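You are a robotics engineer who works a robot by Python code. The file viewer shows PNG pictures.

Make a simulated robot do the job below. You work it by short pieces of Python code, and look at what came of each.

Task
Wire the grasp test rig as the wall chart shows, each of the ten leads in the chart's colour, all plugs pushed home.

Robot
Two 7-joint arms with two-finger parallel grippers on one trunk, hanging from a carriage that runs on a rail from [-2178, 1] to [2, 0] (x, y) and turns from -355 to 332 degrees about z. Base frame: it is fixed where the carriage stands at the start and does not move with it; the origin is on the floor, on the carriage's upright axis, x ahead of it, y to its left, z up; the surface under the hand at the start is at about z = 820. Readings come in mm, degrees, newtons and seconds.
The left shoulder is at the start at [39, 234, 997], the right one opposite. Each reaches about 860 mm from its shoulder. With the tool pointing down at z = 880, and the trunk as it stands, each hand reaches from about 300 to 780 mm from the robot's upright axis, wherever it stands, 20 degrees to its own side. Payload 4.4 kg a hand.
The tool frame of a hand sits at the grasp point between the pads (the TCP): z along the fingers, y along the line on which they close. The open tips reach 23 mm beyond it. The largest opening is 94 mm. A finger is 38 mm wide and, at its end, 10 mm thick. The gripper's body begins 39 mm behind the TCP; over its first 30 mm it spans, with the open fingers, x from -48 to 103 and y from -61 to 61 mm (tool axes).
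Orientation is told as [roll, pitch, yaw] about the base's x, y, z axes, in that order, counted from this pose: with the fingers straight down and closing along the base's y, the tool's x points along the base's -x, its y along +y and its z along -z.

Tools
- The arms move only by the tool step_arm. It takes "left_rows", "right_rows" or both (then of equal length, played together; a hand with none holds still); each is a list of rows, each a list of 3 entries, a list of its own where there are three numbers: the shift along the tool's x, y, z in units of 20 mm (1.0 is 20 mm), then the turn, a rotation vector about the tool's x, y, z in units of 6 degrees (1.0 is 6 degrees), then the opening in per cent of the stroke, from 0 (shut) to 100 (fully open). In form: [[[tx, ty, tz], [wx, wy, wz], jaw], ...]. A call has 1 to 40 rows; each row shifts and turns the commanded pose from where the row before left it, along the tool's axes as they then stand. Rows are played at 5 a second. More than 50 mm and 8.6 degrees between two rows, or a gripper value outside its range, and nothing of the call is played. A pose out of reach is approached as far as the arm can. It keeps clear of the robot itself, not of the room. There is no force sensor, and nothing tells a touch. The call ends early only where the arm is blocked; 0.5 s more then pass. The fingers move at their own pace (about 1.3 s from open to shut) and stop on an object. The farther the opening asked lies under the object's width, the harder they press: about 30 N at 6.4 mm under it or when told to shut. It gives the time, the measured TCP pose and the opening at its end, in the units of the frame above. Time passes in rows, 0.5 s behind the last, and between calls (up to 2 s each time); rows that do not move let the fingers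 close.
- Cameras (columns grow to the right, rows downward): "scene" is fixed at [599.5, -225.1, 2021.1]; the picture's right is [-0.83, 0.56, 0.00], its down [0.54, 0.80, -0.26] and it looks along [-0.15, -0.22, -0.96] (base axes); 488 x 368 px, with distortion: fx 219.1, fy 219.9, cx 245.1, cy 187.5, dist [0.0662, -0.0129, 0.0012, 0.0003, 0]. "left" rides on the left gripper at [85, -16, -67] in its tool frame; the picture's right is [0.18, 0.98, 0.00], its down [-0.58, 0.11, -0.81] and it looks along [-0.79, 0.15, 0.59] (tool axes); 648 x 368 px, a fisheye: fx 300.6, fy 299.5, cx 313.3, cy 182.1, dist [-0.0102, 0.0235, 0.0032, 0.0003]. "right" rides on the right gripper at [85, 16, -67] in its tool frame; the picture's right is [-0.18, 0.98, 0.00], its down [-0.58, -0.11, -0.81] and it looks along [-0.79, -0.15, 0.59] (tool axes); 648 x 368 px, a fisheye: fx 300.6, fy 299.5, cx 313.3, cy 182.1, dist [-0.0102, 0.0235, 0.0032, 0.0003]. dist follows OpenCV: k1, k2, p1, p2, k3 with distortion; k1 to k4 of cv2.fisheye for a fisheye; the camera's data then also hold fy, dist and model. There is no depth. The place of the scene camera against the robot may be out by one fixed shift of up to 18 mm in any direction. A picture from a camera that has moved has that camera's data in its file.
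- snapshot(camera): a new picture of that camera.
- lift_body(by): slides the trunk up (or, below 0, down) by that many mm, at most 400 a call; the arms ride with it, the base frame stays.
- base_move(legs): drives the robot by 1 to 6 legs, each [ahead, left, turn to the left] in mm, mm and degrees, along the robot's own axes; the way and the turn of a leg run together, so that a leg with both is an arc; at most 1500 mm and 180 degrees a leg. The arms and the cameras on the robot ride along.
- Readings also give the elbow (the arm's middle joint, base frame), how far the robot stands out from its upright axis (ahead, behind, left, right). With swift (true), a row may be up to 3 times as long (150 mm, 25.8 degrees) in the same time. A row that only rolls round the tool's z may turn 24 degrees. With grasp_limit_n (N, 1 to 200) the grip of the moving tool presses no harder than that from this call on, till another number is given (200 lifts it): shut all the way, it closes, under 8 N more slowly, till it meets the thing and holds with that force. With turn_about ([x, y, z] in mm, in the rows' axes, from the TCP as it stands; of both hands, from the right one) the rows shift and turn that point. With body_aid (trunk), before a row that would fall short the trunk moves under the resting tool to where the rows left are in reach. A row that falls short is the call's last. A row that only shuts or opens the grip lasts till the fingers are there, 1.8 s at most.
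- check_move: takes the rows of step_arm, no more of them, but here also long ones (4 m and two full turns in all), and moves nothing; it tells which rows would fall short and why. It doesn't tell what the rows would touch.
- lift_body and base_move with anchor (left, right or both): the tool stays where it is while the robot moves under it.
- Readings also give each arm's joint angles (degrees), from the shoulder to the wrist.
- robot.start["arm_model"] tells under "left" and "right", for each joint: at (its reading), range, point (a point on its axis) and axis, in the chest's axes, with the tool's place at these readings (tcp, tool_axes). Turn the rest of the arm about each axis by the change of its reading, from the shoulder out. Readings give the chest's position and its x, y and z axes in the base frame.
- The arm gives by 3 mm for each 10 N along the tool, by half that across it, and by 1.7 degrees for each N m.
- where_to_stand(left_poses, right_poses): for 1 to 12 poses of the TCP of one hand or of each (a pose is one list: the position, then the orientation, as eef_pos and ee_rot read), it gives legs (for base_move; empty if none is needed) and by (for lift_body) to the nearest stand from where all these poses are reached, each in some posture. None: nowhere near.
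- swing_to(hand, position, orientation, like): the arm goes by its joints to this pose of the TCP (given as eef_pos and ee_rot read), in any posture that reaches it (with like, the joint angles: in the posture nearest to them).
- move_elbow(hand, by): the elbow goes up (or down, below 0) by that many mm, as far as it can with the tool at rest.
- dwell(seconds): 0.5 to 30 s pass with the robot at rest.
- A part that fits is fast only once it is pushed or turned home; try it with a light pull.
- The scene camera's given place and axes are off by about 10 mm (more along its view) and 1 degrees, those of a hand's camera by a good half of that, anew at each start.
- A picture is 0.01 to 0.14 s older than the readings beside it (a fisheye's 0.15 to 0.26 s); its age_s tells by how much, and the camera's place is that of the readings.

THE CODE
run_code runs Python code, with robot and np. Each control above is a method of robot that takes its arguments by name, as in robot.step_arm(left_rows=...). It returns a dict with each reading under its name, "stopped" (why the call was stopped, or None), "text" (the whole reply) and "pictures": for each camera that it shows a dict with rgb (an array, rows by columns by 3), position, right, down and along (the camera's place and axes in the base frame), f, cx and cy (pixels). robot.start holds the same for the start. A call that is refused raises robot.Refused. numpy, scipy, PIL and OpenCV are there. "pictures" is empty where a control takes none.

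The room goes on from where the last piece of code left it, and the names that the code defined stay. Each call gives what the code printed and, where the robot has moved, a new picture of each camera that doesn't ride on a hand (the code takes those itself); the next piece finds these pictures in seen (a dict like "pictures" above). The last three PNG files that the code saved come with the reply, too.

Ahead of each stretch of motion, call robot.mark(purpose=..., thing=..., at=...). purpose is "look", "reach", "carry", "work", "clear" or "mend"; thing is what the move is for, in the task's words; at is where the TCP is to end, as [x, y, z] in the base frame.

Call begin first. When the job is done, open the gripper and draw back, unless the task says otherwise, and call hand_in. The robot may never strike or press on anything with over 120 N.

Request:
begin()

```text
The code runs in /workdir/runs/start0.
time_s: 0.0
left_eef_pos: [442.6, -72.0, 1152.2]
left_ee_rot: [0.1, 0.0, 0.0]
left_finger_gap: 94.1
left_joint angles: [115.2, 0.8, -69.8, 73.6, 110.6, -115.2, 82.0]
left_elbow: [370.6, 211.1, 1163.6]
right_eef_pos: [364.2, -533.8, 1172.1]
right_ee_rot: [-0.1, 0.1, 0.1]
right_finger_gap: 94.3
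right_joint angles: [0.6, 121.3, 21.6, 85.9, 122.0, -111.1, 7.8]
right_elbow: [64.1, -546.5, 1203.0]
trunk travel left (down, up): [-134.0, 636.0]
robot x, y, heading: [-2.4, -0.3, 0.1]
stands out: [492.0, 94.0, 300.0, 623.0]
chest position: [-2.6, 0.3, 996.3]
chest axes: [[1.0, 0.0, 0.0], [0.0, 1.0, 0.0], [0.0, 0.0, 1.0]]
at 0 s; pictures: scene
```

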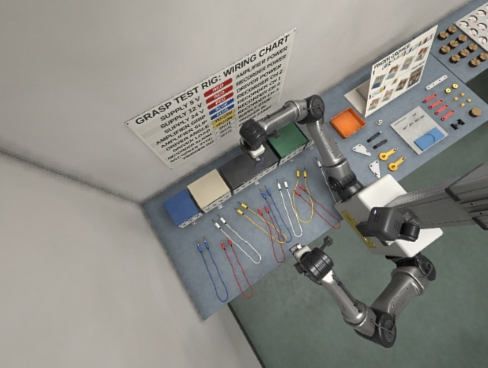

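```python
from PIL import Image
import cv2, json
print(robot.start.keys())
print(json.dumps(robot.start["arm_model"], default=lambda o: np.array(o).tolist()))
def snap(cam, scale=2, name=None):
    r = robot.snapshot(camera=cam)
    p = r["pictures"][cam]
    im = Image.fromarray(p["rgb"])
    im = im.resize((im.width*scale, im.height*scale), Image.LANCZOS)
    im.save(name or f"{cam}.png")
    return p
ps = snap("scene",3); pl = snap("left"); pr = snap("right")
for p in (ps,pl,pr):
    print({k:v for k,v in p.items() if k!="rgb"})
```

```text
dict_keys(['stopped', 'text', 'time_s', 'left_eef_pos', 'left_ee_rot', 'left_finger_gap', 'left_joint angles', 'left_elbow', 'right_eef_pos', 'right_ee_rot', 'right_finger_gap', 'right_joint angles', 'right_elbow', 'trunk travel left (down, up)', 'robot x, y, heading', 'stands out', 'chest position', 'chest axes', 'pictures', 'arm_model'])
{"left": {"at": [115.23, 0.82, -69.84, 73.56, 110.63, -115.17, 81.95], "range": [[-66.0, 170.0], [-23.0, 147.0], [-147.0, 147.0], [2.0, 144.0], [-164.0, 164.0], [-115.0, 115.0], [-172.0, 172.0]], "point": [[40.0, 161.4, 0.0], [40.0, 234.4, 0.0], [141.6, 236.0, 47.9], [374.5, 210.4, 169.5], [416.1, 125.8, 223.8], [444.2, -72.6, 317.9], [444.1, -72.6, 262.9]], "axis": [[0.0, -1.0, 0.0], [-0.4262, 0.0, 0.9046], [-0.9045, -0.0144, -0.4262], [0.4046, -0.3446, -0.8471], [-0.1269, 0.8962, -0.4251], [-0.9901, -0.1401, 0.0001], [0.0001, -0.0001, 1.0]], "slides": [false, false, false, false, false, false, false], "tcp": [444.1, -72.6, 155.9], "tool_axes": [[-1.0, -0.0001, 0.0001], [-0.0001, 1.0, 0.0001], [-0.0001, 0.0001, -1.0]]}, "right": {"at": [0.62, 121.32, 21.55, 85.88, 121.99, -111.13, 7.84], "range": [[-66.0, 170.0], [-23.0, 147.0], [-147.0, 147.0], [2.0, 144.0], [-164.0, 164.0], [-115.0, 115.0], [-172.0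, 172.0]], "point": [[40.0, -161.4, 0.0], [40.0, -234.3, 0.0], [39.4, -330.3, 58.4], [66.9, -548.3, 204.8], [160.8, -561.9, 257.8], [365.3, -533.4, 337.6], [365.3, -533.4, 282.6]], "axis": [[0.0, -1.0, 0.0], [-0.9999, 0.0, -0.0108], [-0.0056, -0.8543, 0.5198], [-0.3759, 0.4835, 0.7905], [0.9238, 0.129, 0.3604], [0.1379, -0.9904, 0.0011], [0.0, -0.0011, -1.0]], "slides": [false, false, false, false, false, false, false], "tcp": [365.3, -533.6, 175.6], "tool_axes": [[-1.0, -0.0015, 0.0], [-0.0015, 1.0, -0.0011], [0.0, -0.0011, -1.0]]}}
{'position': array([ 599.5, -225.1, 2021.1]), 'right': array([-0.8258,  0.564 ,  0.    ]), 'down': array([ 0.5443,  0.7968, -0.2623]), 'along': array([-0.1479, -0.2166, -0.965 ]), 'f': 219.1, 'cx': 245.1, 'cy': 187.5, 'fy': 219.9, 'dist': array([ 0.0662, -0.0129,  0.0012,  0.0003,  0.    ]), 'model': 'radial', 'age_s': 0.047}
{'position': array([ 358.5,  -88.7, 1219.9]), 'right': array([-1.831e-01,  9.831e-01,  7.000e-04]), 'down': array([0.5803, 0.1076, 0.8073]), 'along': array([ 0.7935,  0.1482, -0.5902]), 'f': 300.6, 'cx': 313.3, 'cy': 182.1, 'fy': 299.5, 'dist': array([-0.0102,  0.0235,  0.0032,  0.0003]), 'model': 'fisheye', 'age_s': 0.206}
{'position': array([ 278.5, -518. , 1237.9]), 'right': array([ 0.1818,  0.9833, -0.0013]), 'down': array([ 0.5816, -0.1065,  0.8064]), 'along': array([ 0.7929, -0.1474, -0.5913]), 'f': 300.6, 'cx': 313.3, 'cy': 182.1, 'fy': 299.5, 'dist': array([-0.0102,  0.0235,  0.0032,  0.0003]), 'model': 'fisheye', 'age_s': 0.183}
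at 0 s; pictures: scene.png, left.png, right.png
```

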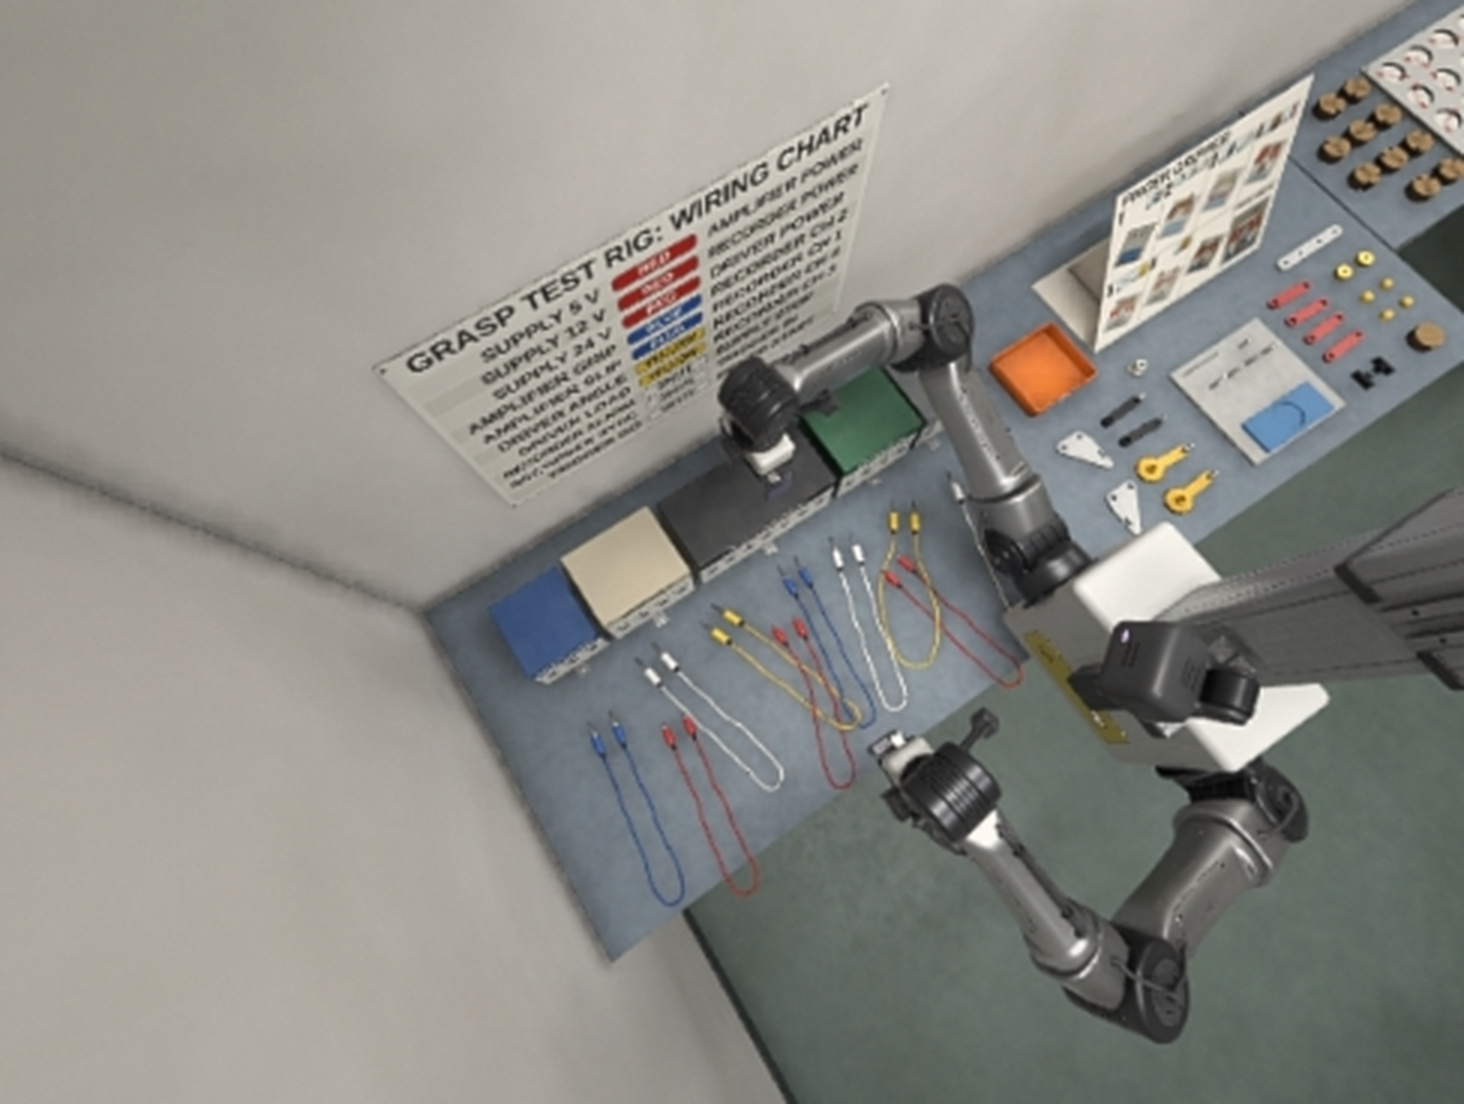

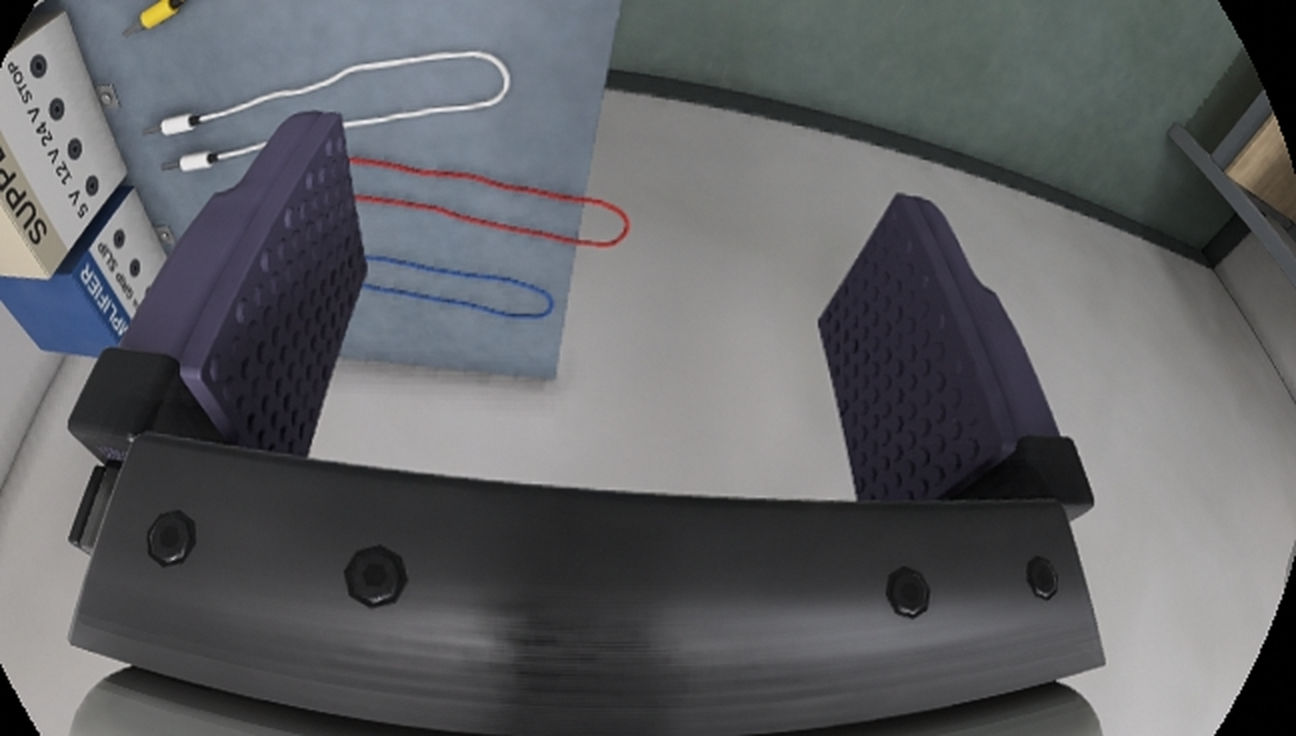

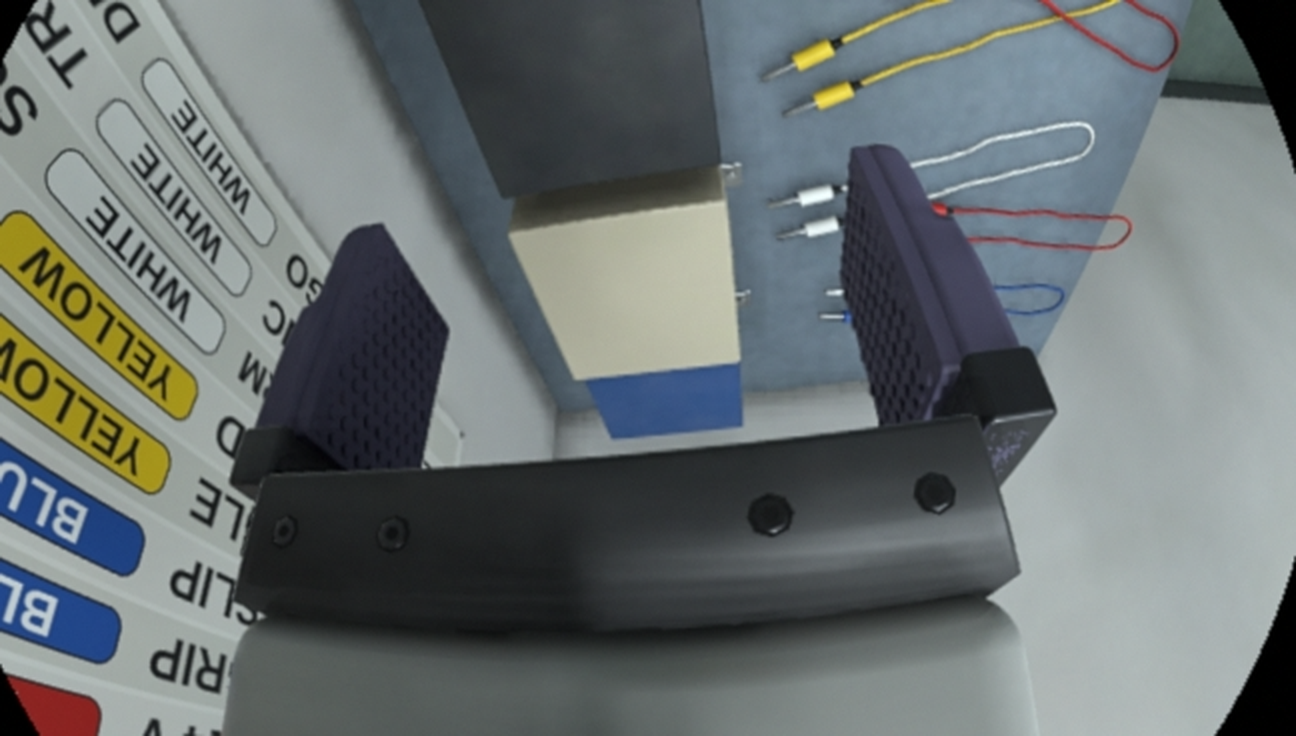

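```python
from scipy.spatial.transform import Rotation as Rot
from PIL import ImageDraw
def project(p, P):
    P = np.asarray(P,float).reshape(-1,3)
    d = P - p["position"]
    x = d@p["right"]; y = d@p["down"]; z = d@p["along"]
    k = p["dist"]
    if p["model"]=="fisheye":
        r = np.hypot(x,y); th = np.arctan2(r,z)
        td = th*(1+k[0]*th**2+k[1]*th**4+k[2]*th**6+k[3]*th**8)
        s = td/np.maximum(r,1e-9)
        return np.stack([p["f"]*x*s+p["cx"], p["fy"]*y*s+p["cy"]],1)
    a=x/z; b=y/z; r2=a*a+b*b
    rad=1+k[0]*r2+k[1]*r2**2+k[4]*r2**3
    xd=a*rad+2*k[2]*a*b+k[3]*(r2+2*a*a); yd=b*rad+k[2]*(r2+2*b*b)+2*k[3]*a*b
    return np.stack([p["f"]*xd+p["cx"], p["fy"]*yd+p["cy"]],1)
def ray(p, uv):
    uv=np.asarray(uv,float).reshape(-1,2)
    k=p["dist"]
    xd=(uv[:,0]-p["cx"])/p["f"]; yd=(uv[:,1]-p["cy"])/p["fy"]
    if p["model"]=="fisheye":
        td=np.hypot(xd,yd); th=td.copy()
        for _ in range(20):
            f=th*(1+k[0]*th**2+k[1]*th**4+k[2]*th**6+k[3]*th**8)-td
            df=1+3*k[0]*th**2+5*k[1]*th**4+7*k[2]*th**6+9*k[3]*th**8
            th-=f/df
        s=np.sin(th)/np.maximum(td,1e-9)
        v=np.stack([xd*s,yd*s,np.cos(th)],1)
    else:
        K=np.array([[p["f"],0,p["cx"]],[0,p["fy"],p["cy"]],[0,0,1]])
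        u=cv2.undistortPoints(uv.reshape(-1,1,2),K,np.array(k)).reshape(-1,2)
        v=np.c_[u,np.ones(len(u))]; v/=np.linalg.norm(v,axis=1,keepdims=True)
    return v@np.stack([p["right"],p["down"],p["along"]])
def hit(p, uv, axis, val):
    d=ray(p,uv); t=(val-p["position"][axis])/d[:,axis]
    return p["position"]+d*t[:,None]
def rect(p, origin, eu, ev, w, h, s, interp=cv2.INTER_CUBIC):
    # picture of plane: origin + eu*u + ev*v ; w,h in mm, s px/mm
    W=int(w*s);H=int(h*s)
    uu,vv=np.meshgrid(np.arange(W)/s,np.arange(H)/s)
    P=np.asarray(origin,float)+uu[...,None]*np.asarray(eu,float)+vv[...,None]*np.asarray(ev,float)
    q=project(p,P.reshape(-1,3)).reshape(H,W,2).astype(np.float32)
    return cv2.remap(p["rgb"],q[...,0],q[...,1],interp)
def topview(p,z,x0,x1,y0,y1,s,grid=100,name="top.png"):
    # as seen from the bench's front: right = -x, down = +y
    im=rect(p,[x1,y0,z],[-1,0,0],[0,1,0],x1-x0,y1-y0,s)
    I=Image.fromarray(im); D=ImageDraw.Draw(I,"RGBA")
    if grid:
        for x in np.arange(np.ceil(x0/grid)*grid,x1,grid):
            D.line([((x1-x)*s,0),((x1-x)*s,I.height)],fill=(255,255,0,60)); D.text(((x1-x)*s+2,2),f"{x:.0f}",fill=(255,255,0))
        for y in np.arange(np.ceil(y0/grid)*grid,y1,grid):
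            D.line([(0,(y-y0)*s),(I.width,(y-y0)*s)],fill=(255,255,0,60)); D.text((2,(y-y0)*s+2),f"{y:.0f}",fill=(255,255,0))
    if name: I.save(name)
    return I
# multiple snapshots for averaging
imgs=[robot.snapshot(camera="scene")["pictures"]["scene"]["rgb"].astype(float) for _ in range(6)]
ps=dict(ps); ps["rgb"]=np.mean(imgs,0).round().astype(np.uint8)
topview(ps,820,-200,1100,-900,0,1.2)
print(hit(ps,[[425/3,612/3],[612/3,962/3],[1025/3,660/3],[1290/3,155/3]],2,820))
```

```text
[[  937.20775479  -738.15892259   820.        ]
 [  947.83196292   -63.56253255   820.        ]
 [   87.52599176   -52.12619465   820.        ]
 [-1075.28379076  -570.4324777    820.        ]]
at 0 s; pictures: top.png
```

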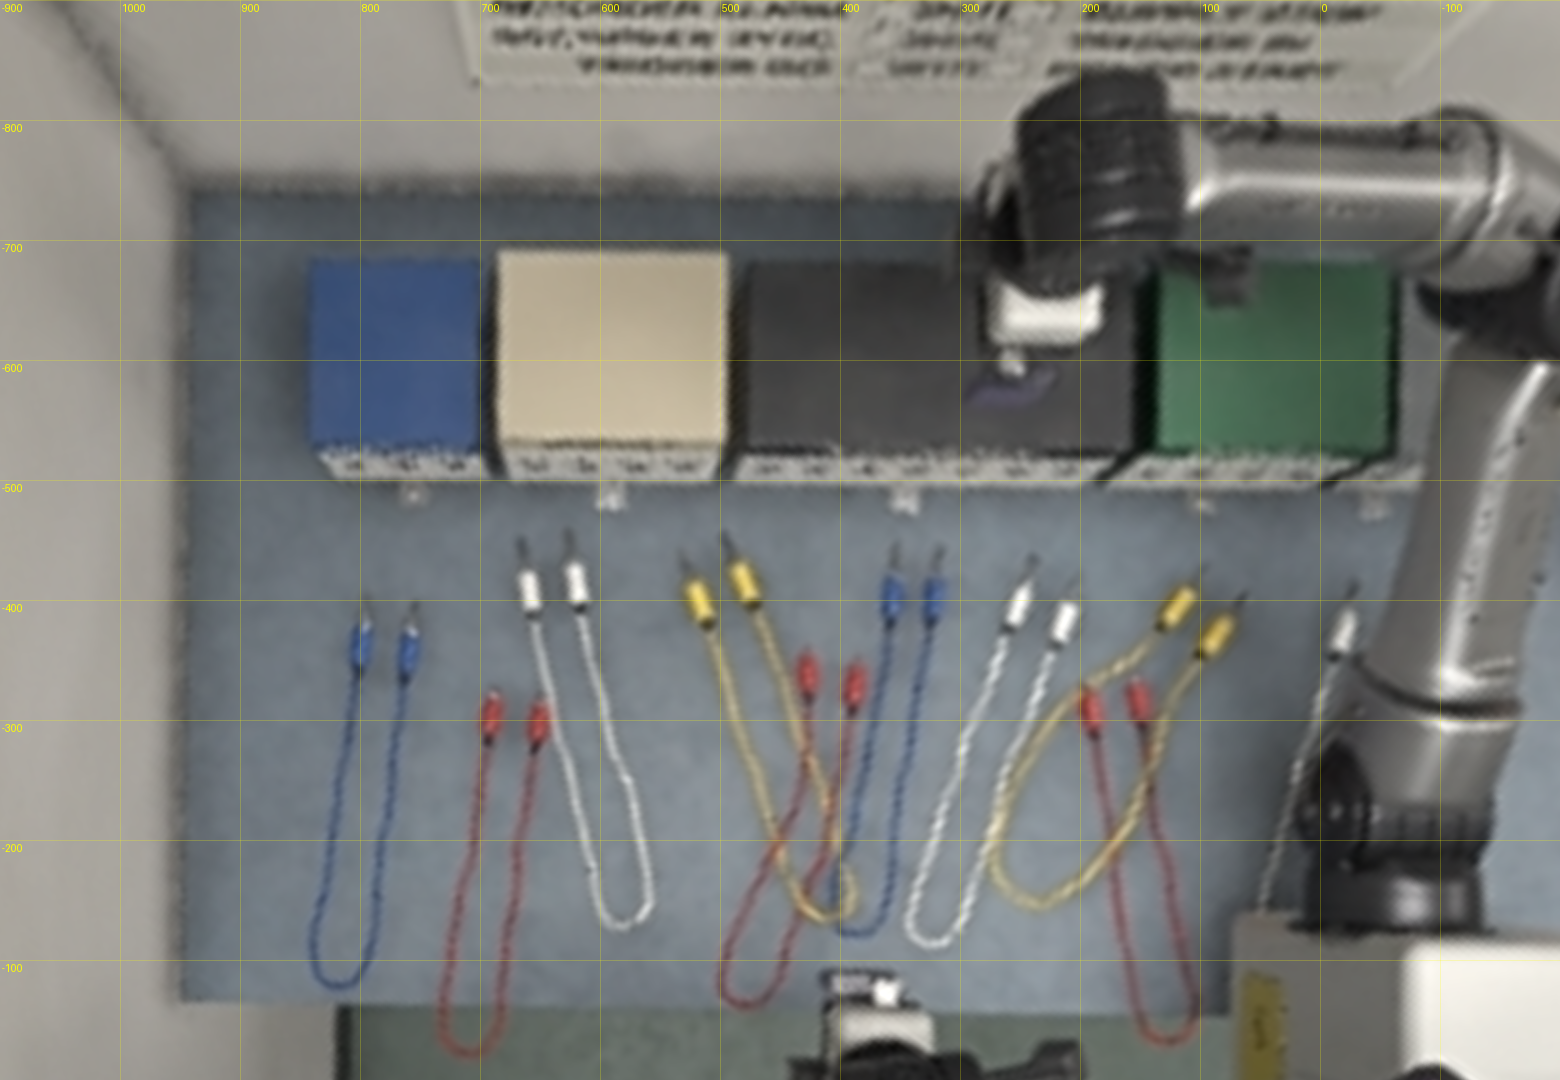

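```python
imgs=[robot.snapshot(camera="scene")["pictures"]["scene"]["rgb"].astype(float) for _ in range(10)]
ps["rgb"]=np.mean(imgs,0).round().astype(np.uint8)
im=rect(ps,[800,-745,1500],[-1,0,0],[0,0,-1],950,650,1.5,cv2.INTER_LANCZOS4)
Image.fromarray(im).save("chart.png")
im=rect(pr,[800,-745,1500],[-1,0,0],[0,0,-1],950,650,1.5,cv2.INTER_LANCZOS4)
Image.fromarray(im).save("chart2.png")
im=rect(pl,[900,-495,1000],[-1,0,0],[0,0,-1],600,220,2.5,cv2.INTER_LANCZOS4)
Image.fromarray(im).save("panel.png")
```

```text
at 0 s; pictures: chart.png, chart2.png, panel.png
```

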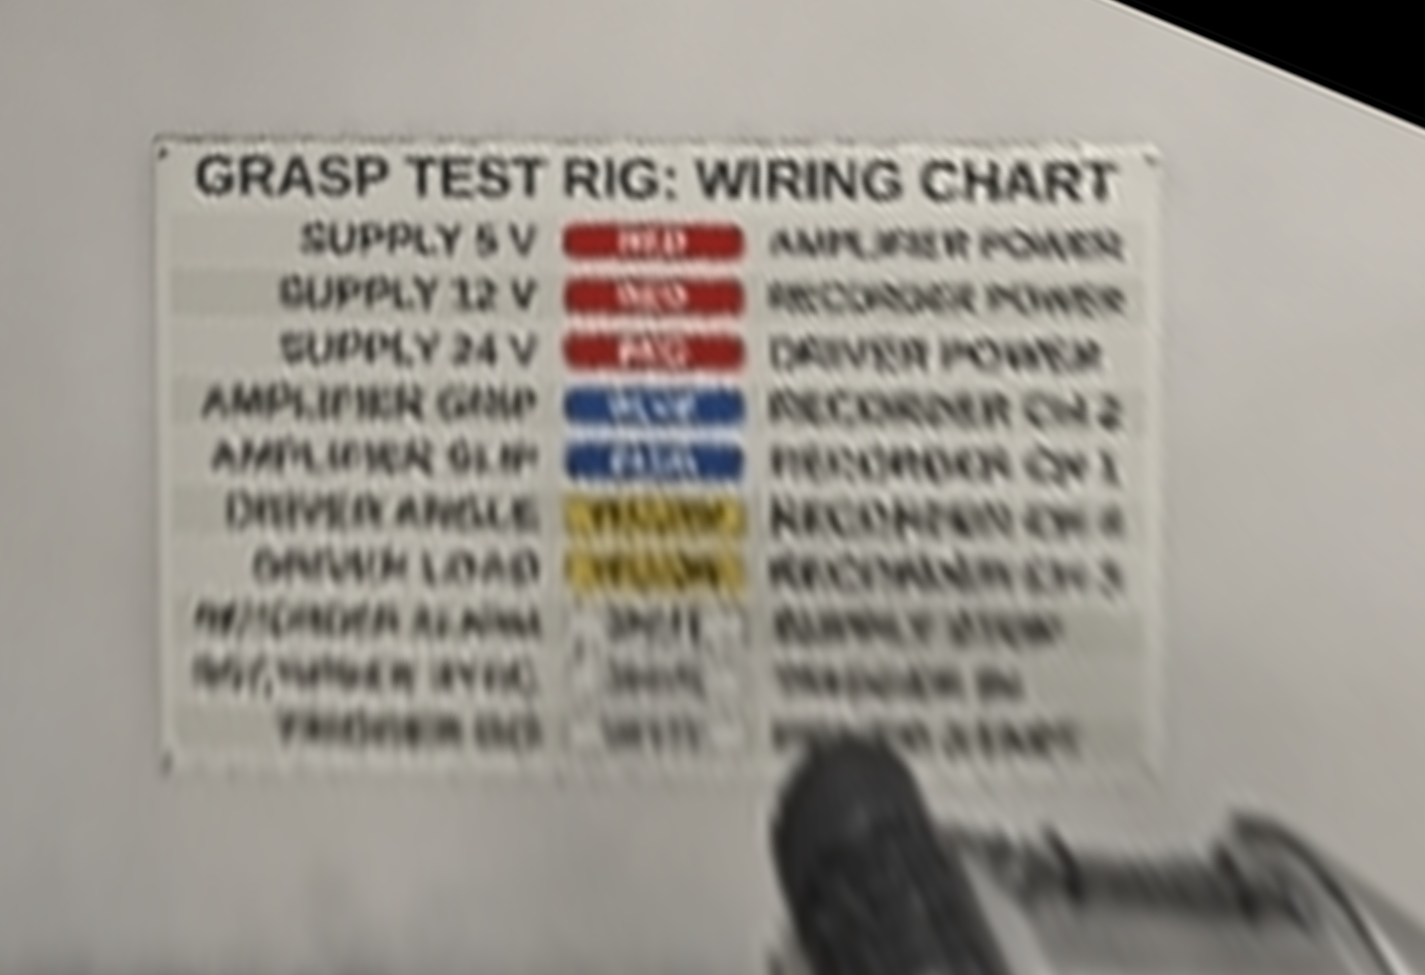

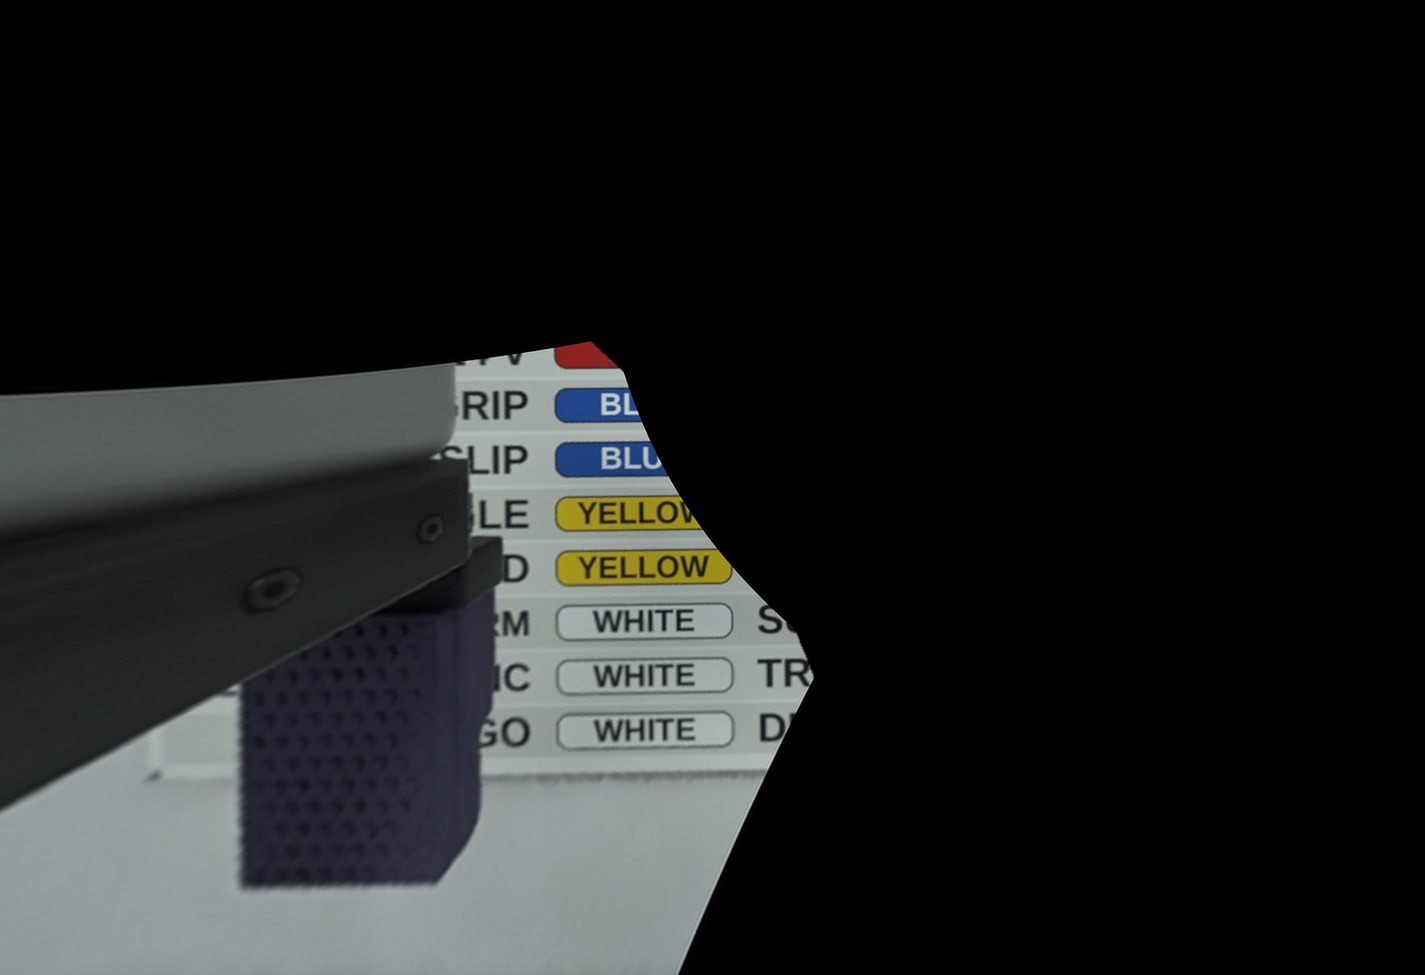

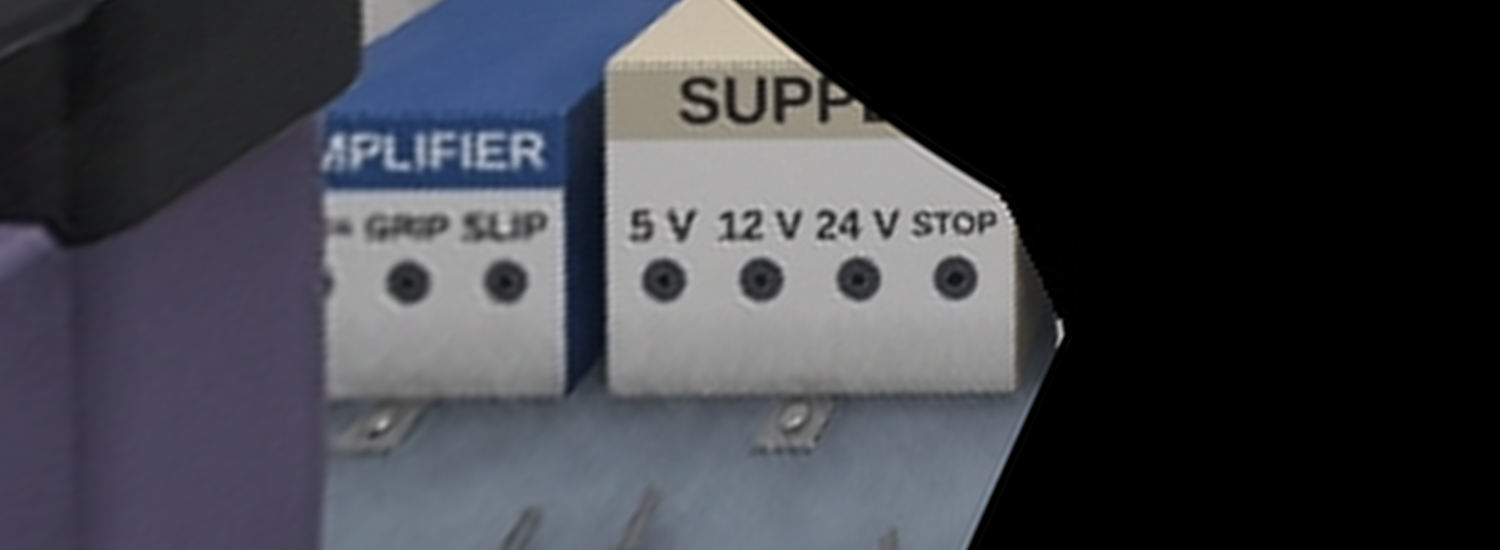

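```python
def grab(cam,n=4):
    rs=[robot.snapshot(camera=cam) for _ in range(n)]
    p=dict(rs[-1]["pictures"][cam])
    p["rgb"]=np.mean([r["pictures"][cam]["rgb"].astype(float) for r in rs],0).round().astype(np.uint8)
    return p
pl0=grab("left"); pr0=grab("right"); ps0=ps
A=topview(pl0,827,450,750,-560,-300,3,grid=20,name=None)
B=topview(pr0,827,450,750,-560,-300,3,grid=20,name=None)
I=Image.new("RGB",(A.width*2,A.height)); I.paste(A,(0,0)); I.paste(B,(A.width,0)); I.save("a.png")
def crop(p,u0,v0,u1,v1,s,name=None,grid=10):
    I=Image.fromarray(p["rgb"][v0:v1,u0:u1]).resize(((u1-u0)*s,(v1-v0)*s),Image.BICUBIC)
    D=ImageDraw.Draw(I,"RGBA")
    if grid:
        for u in range(int(np.ceil(u0/grid)*grid),u1,grid):
            X=(u-u0+.5)*s; D.line([(X,0),(X,6)],fill=(0,255,0,255)); D.text((X+1,6),str(u),fill=(0,255,0))
        for v in range(int(np.ceil(v0/grid)*grid),v1,grid):
            Y=(v-v0+.5)*s; D.line([(0,Y),(6,Y)],fill=(0,255,0,255)); D.text((8,Y-4),str(v),fill=(0,255,0))
    if name: I.save(name)
    return I
crop(pr0,350,0,490,130,8,"b.png")
crop(pl0,0,0,140,130,8,"c.png")
```

```text
at 0 s; pictures: a.png, b.png, c.png
```

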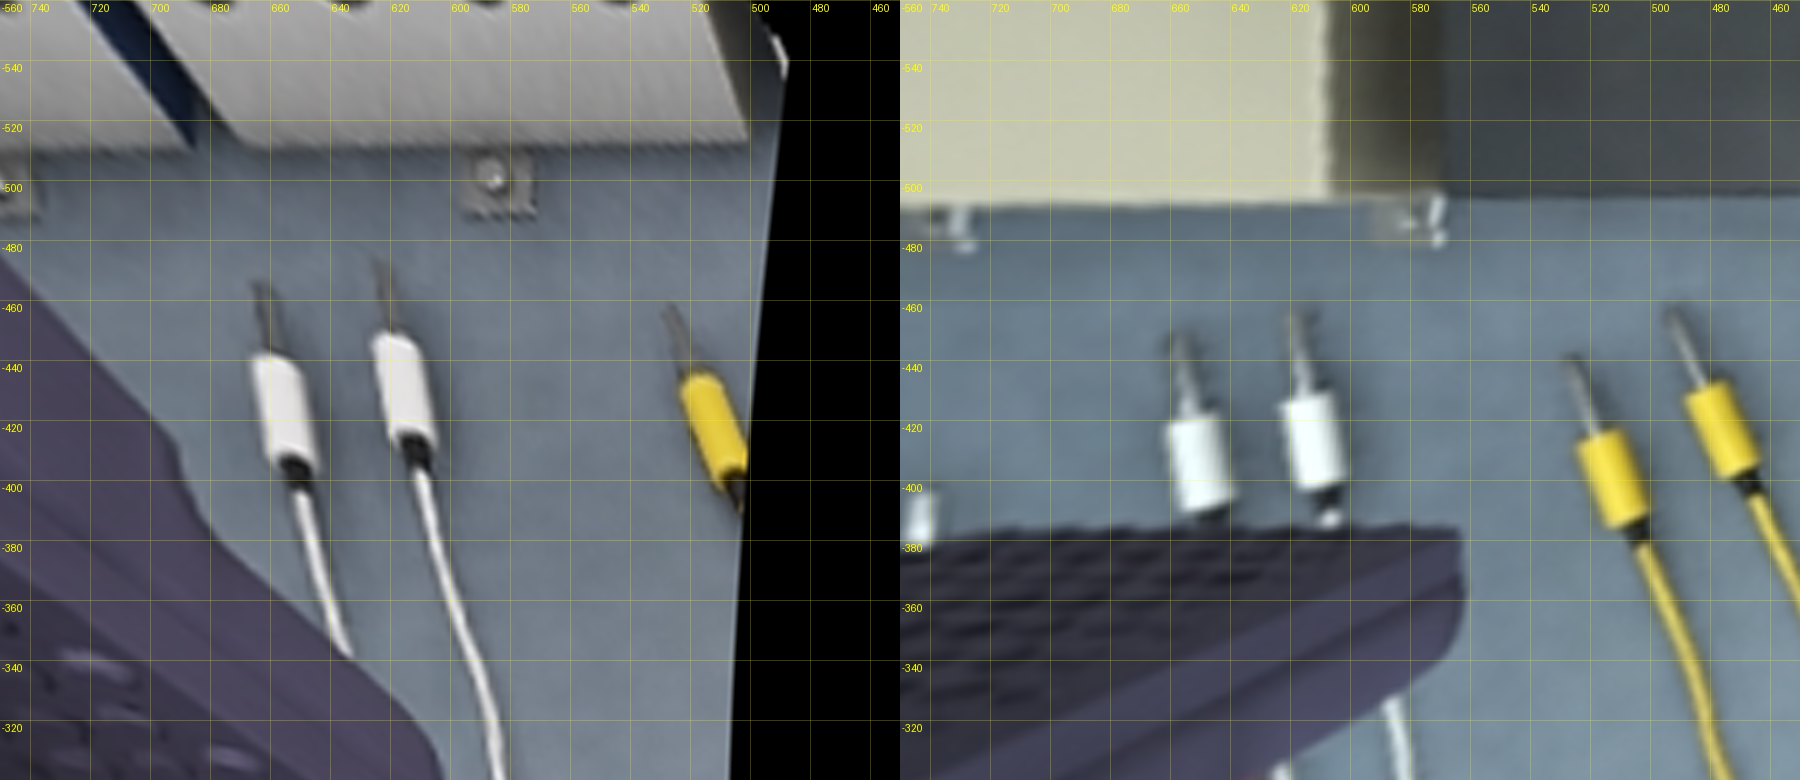

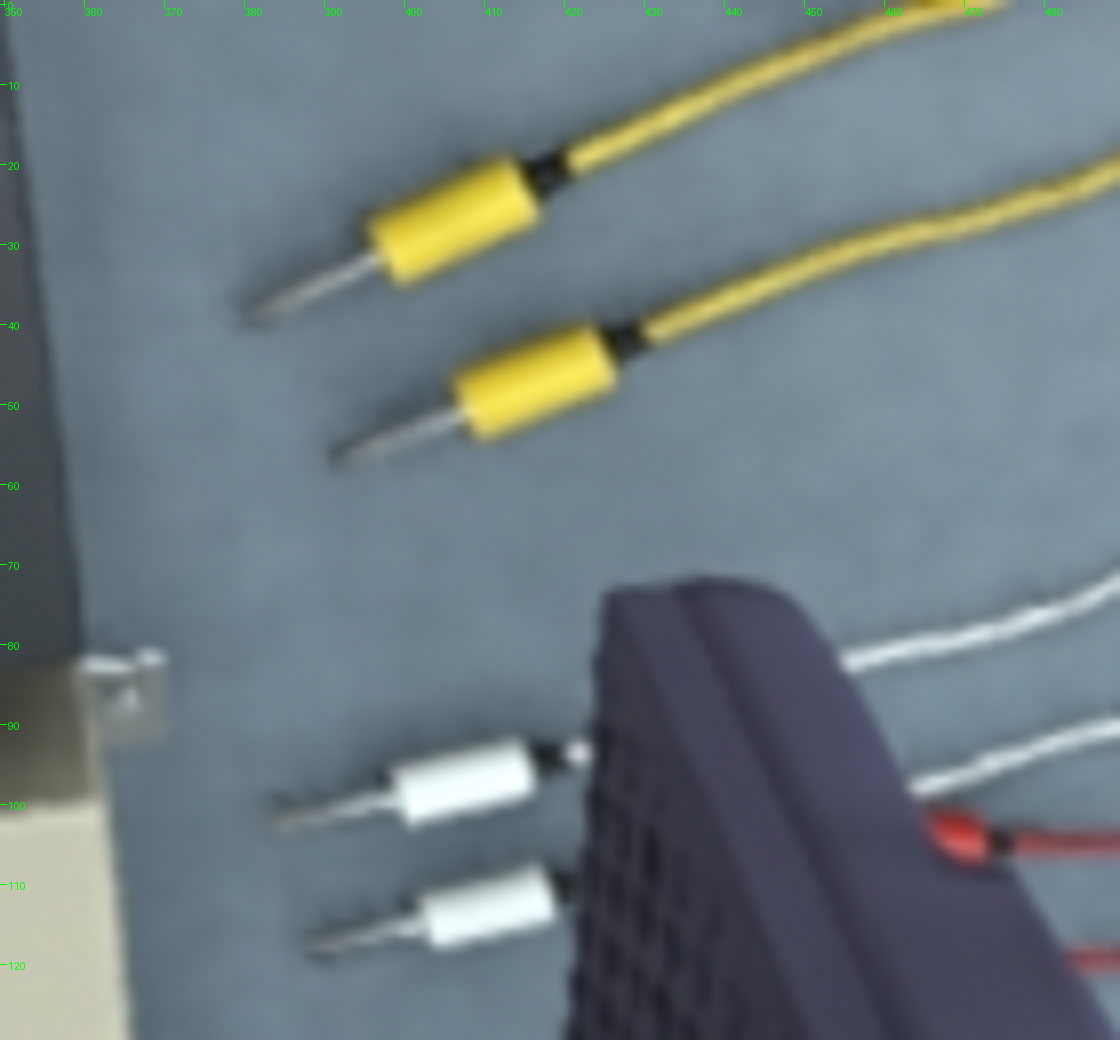

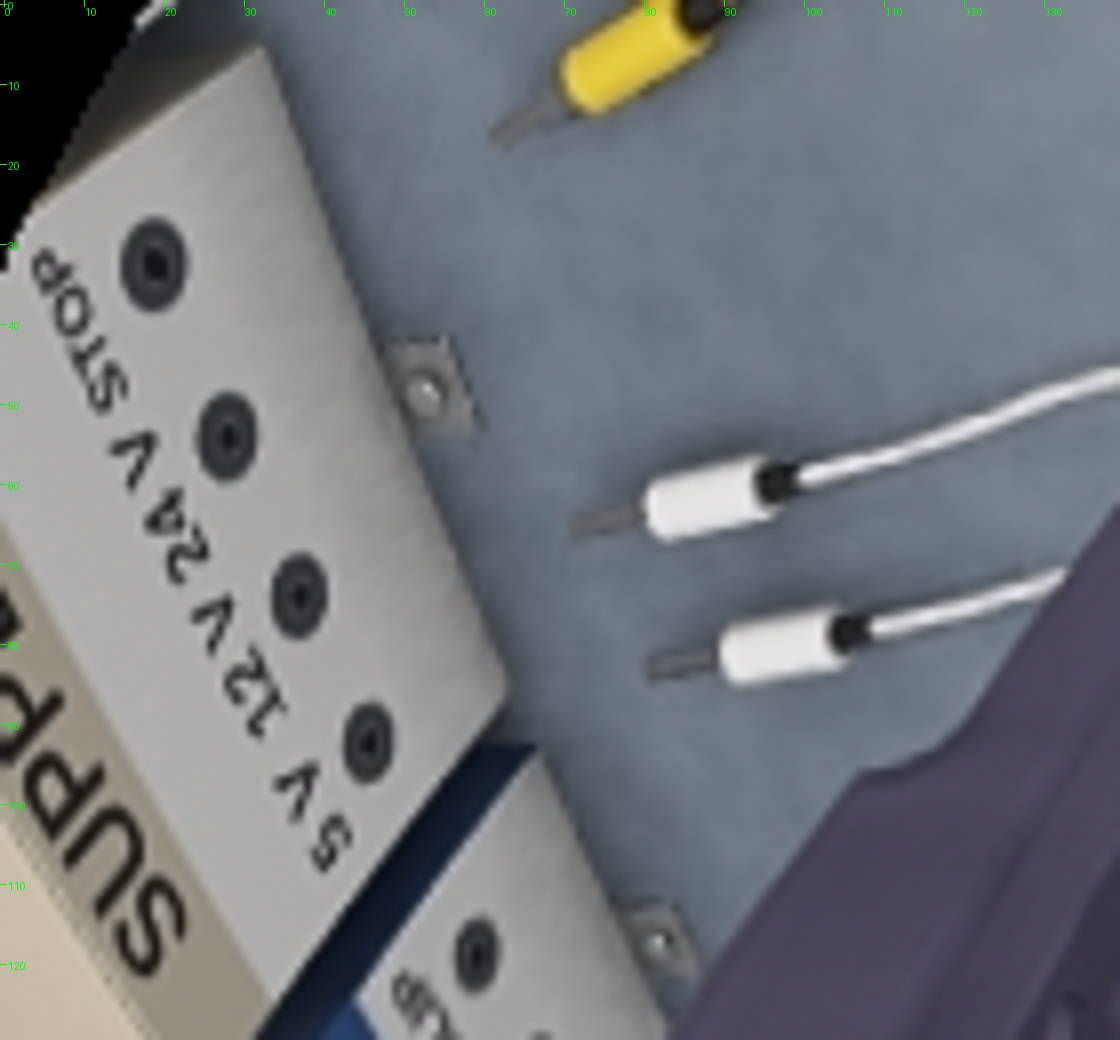

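```python
r=robot.snapshot(camera="left"); print(r["text"]); print(r.keys())
AM=robot.start["arm_model"]
def fk(side,q,full=False):
    m=AM[side]; R=np.eye(3); t=np.zeros(3); pts=[];axs=[]
    for i in range(7):
        a=np.array(m["axis"][i]); a=a/np.linalg.norm(a); p=np.array(m["point"][i])
        pts.append(R@p+t); axs.append(R@a)
        Ri=Rot.from_rotvec(a*np.radians(q[i]-m["at"][i])).as_matrix()
        t=R@(p-Ri@p)+t; R=R@Ri
    T=R@np.array(m["tcp"])+t; RT=R@np.array(m["tool_axes"]).T
    return (T,RT,np.array(pts),np.array(axs)) if full else (T,RT)
for s in ("left","right"):
    T,RT,pts,axs=fk(s,np.zeros(7),True); print(s,T.round(1),RT.round(2),pts.round(1),axs.round(2),sep="\n")
R0=np.diag([-1.,1,-1])
def rpy2R(rpy): return Rot.from_euler("xyz",rpy,degrees=True).as_matrix()@R0
def R2rpy(R): return Rot.from_matrix(R@R0.T).as_euler("xyz",degrees=True)
def RB(a=50,yaw=0):
    a=np.radians(a)
    R=np.array([[0,-np.cos(a),np.sin(a)],[-1,0,0],[0,-np.sin(a),-np.cos(a)]]).T
    return Rot.from_euler("z",yaw,degrees=True).as_matrix()@R
print(R2rpy(RB()))
```

```text
taken
dict_keys(['stopped', 'text', 'taken', 'pictures'])
left
[  39.9  234.3 -862. ]
[[-1. -0.  0.]
 [-0.  1. -0.]
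 [-0. -0. -1.]]
[[  40.   161.4    0. ]
 [  40.   234.4    0. ]
 [  40.   234.4 -112.3]
 [  71.3  234.4 -374.5]
 [  39.9  234.4 -478.6]
 [  39.9  234.4 -700. ]
 [  39.9  234.3 -755. ]]
[[ 0. -1.  0.]
 [ 1.  0. -0.]
 [ 0. -0.  1.]
 [-0. -1. -0.]
 [ 0.  0.  1.]
 [ 0. -1.  0.]
 [-0.  0.  1.]]
right
[  40.  -234.4 -862. ]
[[-1.  0. -0.]
 [ 0.  1. -0.]
 [ 0. -0. -1.]]
[[  40.  -161.4    0. ]
 [  40.  -234.3    0. ]
 [  40.  -234.3 -112.4]
 [  71.3 -234.3 -374.5]
 [  40.  -234.3 -478.6]
 [  40.  -234.4 -700. ]
 [  40.  -234.3 -755. ]]
[[ 0. -1.  0.]
 [-1.  0.  0.]
 [-0.  0. -1.]
 [-0. -1.  0.]
 [-0. -0. -1.]
 [-0. -1.  0.]
 [-0. -0. -1.]]
[ 0. 50. 90.]
at 0 s; pictures: none, as the robot has not moved
```

```python
from scipy.optimize import least_squares
def chestT(bx,h,H):
    return np.array([bx,0,H],float), Rot.from_euler("z",h,degrees=True).as_matrix()
def ik(side,P,R,stand,q0,wpost=0.02,qref=None):
    c,C=chestT(*stand); Pl=C.T@(np.array(P)-c); Rl=C.T@R
    rg=np.array(AM[side]["range"]); mid=rg.mean(1); half=(rg[:,1]-rg[:,0])/2
    def f(q):
        T,RT=fk(side,q)
        e=np.r_[(T-Pl),np.degrees(Rot.from_matrix(RT@Rl.T).as_rotvec())*3]
        post=((q-mid)/half)**3*wpost*30 if qref is None else (q-qref)*wpost
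        return np.r_[e,post]
    s=least_squares(f,np.clip(q0,rg[:,0]+.1,rg[:,1]-.1),bounds=(rg[:,0],rg[:,1]),max_nfev=60)
    T,RT,pts,_=fk(side,s.x,True)
    return s.x,np.linalg.norm(s.fun[:6]),(C@pts[3]+c),np.min(np.minimum(s.x-rg[:,0],rg[:,1]-s.x))
tests=[((793,-472,890),0),((798,-350,850),0),((690,-295,850),0),((500,-472,890),0),((517,-390,850),20),((390,-315,850),-5),((150,-305,850),10),((90,-360,850),-35),((150,-472,890),0),((-81,-472,890),0),((-58,-360,850),-15)]
for stand in [(-2,-90,1000),(-2,-90,1150),(-2,-90,1250),(-2,-75,1150),(-2,-75,1250)]:
    print(stand); q=np.array([60,60,-50,50,-60,40,0.])
    for P,yw in tests:
        q,e,el,mg=ik("left",P,RB(50,yw),stand,q)
        print("  ",P,yw,q.round(0),round(e,1),el.round(0),round(mg))
```

```text
(-2, -90, 1000)
   (793, -472, 890) 0 [ 34.  88. -31.  59. -63.  49. -40.] 0.0 [606. -80. 989.] 57
   (798, -350, 850) 0 [ 41. 107. -71.  74. -17.  34. -70.] 0.0 [ 599.    7. 1069.] 40
   (690, -295, 850) 0 [ 54. 121. -84. 105. -30.  19. -58.] 0.0 [ 568.   94. 1102.] 26
   (500, -472, 890) 0 [  30.   99.  -36.  120. -118.   37.   42.] 0.0 [ 605.  -43. 1046.] 24
   (517, -390, 850) 20 [  44.  107.  -62.  133. -146.   47.   80.] 0.0 [ 599.    6. 1069.] 11
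   (390, -315, 850) -5 [  24.  119.  -55.  144. -164.   17.   89.] 37.8 [ 572.    8. 1153.] 0
   (150, -305, 850) 10 [ -66.  147.   65.  144. -111.   88.  124.] 90.8 [ 413. -346. 1122.] 0
   (90, -360, 850) -35 [ -58.  147.   46.  144. -151.   46.  104.] 39.5 [ 418. -328. 1154.] 0
   (150, -472, 890) 0 [ -58.  144.   52.  137. -137.   72.  114.] 0.0 [ 435. -318. 1152.] 3
   (-81, -472, 890) 0 [ -66.  147.   69.  131. -133.   53.  107.] 139.8 [ 412. -346. 1124.] 0
   (-58, -360, 850) -15 [ -66.  147.   64.  144. -141.   53.  109.] 118.9 [ 413. -346. 1122.] 0
(-2, -90, 1150)
   (793, -472, 890) 0 [ 28.  80. -41.  51. -46.  37. -59.] 0.0 [ 597. -102. 1083.] 49
   (798, -350, 850) 0 [  17.   95.  -67.   64.   20.   31. -105.] 0.0 [ 608.  -51. 1155.] 52
   (690, -295, 850) 0 [  64.  109. -110.   96.   20.   12. -116.] 0.0 [ 597.   47. 1180.] 37
   (500, -472, 890) 0 [  26.   89.  -52.  114.   30.  -28. -118.] 0.0 [ 606.  -71. 1131.] 30
   (517, -390, 850) 20 [ 11.  95. -53. 123.   0. -45. -74.] 0.0 [ 608.  -57. 1160.] 21
   (390, -315, 850) -5 [  6.  97. -60. 140. -21. -44. -75.] 0.0 [ 608.  -54. 1167.] 4
   (150, -305, 850) 10 [  20.   36.  -74.  144.  -24. -110. -102.] 14.1 [ 431. -159.  854.] 0
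   (90, -360, 850) -35 [  48.   48.  -90.  140.    4.  -66. -114.] 0.0 [ 488. -245.  966.] 4
   (150, -472, 890) 0 [ 61.  44. -87. 130.  13. -86. -93.] 0.0 [ 472. -293. 1010.] 14
   (-81, -472, 890) 0 [  79.    4. -106.  107.   27.  -94.  -70.] 0.0 [ 231. -408. 1072.] 21
   (-58, -360, 850) -15 [  54.   13.  -97.  125.    2. -100.  -92.] 0.0 [ 285. -338.  927.] 15
(-2, -90, 1250)
   (793, -472, 890) 0 [ 30.  66. -41.  33. -42.  40. -75.] 0.0 [ 567. -145. 1116.] 31
   (798, -350, 850) 0 [ -9.  75. -25.  48.  -9.  34. -96.] 0.0 [ 590.  -51. 1136.] 46
   (690, -295, 850) 0 [  10.   94.  -77.   85.   74.   29. -161.] 0.0 [ 608.  -48. 1246.] 11
   (500, -472, 890) 0 [  21.   80.  -56.  104.   10.  -23. -105.] 0.0 [ 596.  -89. 1170.] 40
   (517, -390, 850) 20 [  9.  82. -58. 111. -12. -43. -70.] 0.0 [ 600.  -68. 1176.] 33
   (390, -315, 850) -5 [  3.  83. -64. 127. -32. -42. -73.] 0.0 [ 600.  -57. 1176.] 17
   (150, -305, 850) 10 [  -3.   34.  -57.  132.  -33.  -86. -107.] 0.0 [421. -40. 925.] 12
   (90, -360, 850) -35 [  36.   45.  -89.  126.   -9.  -55. -113.] 0.0 [ 478. -207. 1019.] 18
   (150, -472, 890) 0 [  39.   41.  -76.  120.   -2.  -77. -100.] 0.0 [ 456. -236. 1020.] 24
   (-81, -472, 890) 0 [  40.    6.  -78.   98.   -9.  -90. -102.] 0.0 [ 239. -286.  966.] 25
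   (-58, -360, 850) -15 [  23.   14.  -78.  113.  -20.  -82. -114.] 0.0 [ 294. -189.  910.] 31
(-2, -75, 1150)
   (793, -472, 890) 0 [ 62.  54. -58.  34. -65.  46. -58.] 0.0 [ 570. -115. 1051.] 32
   (798, -350, 850) 0 [ 37.  71. -48.  57. -53.  38. -61.] 0.0 [ 596.   14. 1048.] 55
   (690, -295, 850) 0 [ 15.  89. -47.  92. -45.  12. -54.] 0.0 [ 603.   92. 1128.] 52
   (500, -472, 890) 0 [  34.   60.  -42.  104. -134.   46.   25.] 0.0 [572. -29. 992.] 30
   (517, -390, 850) 20 [  12.   61.  -27.  116. -159.   55.   53.] 0.0 [563.  41. 967.] 5
   (390, -315, 850) -5 [ -12.   48.   -6.  134. -149.   56.   18.] 0.0 [493. 117. 894.] 10
   (150, -305, 850) 10 [  87.   12. -135.  140. -164.  102.  138.] 0.0 [ 382. -321. 1108.] 0
   (90, -360, 850) -35 [  28.   29.  -65.  131. -163.   67.   30.] 0.0 [ 433. -105.  857.] 1
   (150, -472, 890) 0 [  75.   27. -101.  119. -161.   77.   90.] 0.0 [ 460. -263. 1055.] 3
   (-81, -472, 890) 0 [  80.  -10. -107.   97. -152.   85.  104.] 0.0 [ 235. -347. 1079.] 12
   (-58, -360, 850) -15 [  77.   -5. -116.  118. -164.   87.  107.] 0.0 [ 271. -339. 1051.] 0
(-2, -75, 1250)
   (793, -472, 890) 0 [ 59.  42. -48.  10. -61.  46. -79.] 11.4 [ 526. -173. 1115.] 8
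   (798, -350, 850) 0 [ 52.  46. -80.   2. -14.  58. -97.] 14.2 [ 533. -133. 1081.] 0
   (690, -295, 850) 0 [  46.   46. -117.    2.   31.   77. -103.] 94.9 [ 525. -100. 1045.] 0
   (500, -472, 890) 0 [  63.   61.  -96.   95.   22.  -23. -115.] 0.0 [ 585.  -75. 1154.] 49
   (517, -390, 850) 20 [ 36.  65. -73. 104.   2. -42. -96.] 0.0 [ 581.   -5. 1107.] 40
   (390, -315, 850) -5 [  28.   69.  -76.  121.   -9.  -36. -102.] 0.0 [ 584.   29. 1112.] 23
   (150, -305, 850) 10 [  12.   29.  -70.  126.  -26.  -83. -111.] 0.0 [407. -15. 918.] 18
   (90, -360, 850) -35 [  48.   33.  -99.  118.    0.  -49. -118.] 0.0 [ 468. -169. 1025.] 26
   (150, -472, 890) 0 [  49.   27.  -86.  109.    3.  -71. -104.] 0.0 [ 439. -198. 1024.] 35
   (-81, -472, 890) 0 [  45.   -7.  -88.   88.   -4.  -83. -103.] 0.0 [ 231. -249.  990.] 16
   (-58, -360, 850) -15 [  31.    6.  -89.  106.  -13.  -77. -114.] 0.0 [ 291. -165.  929.] 29
at 0 s; pictures: none, as the robot has not moved
```

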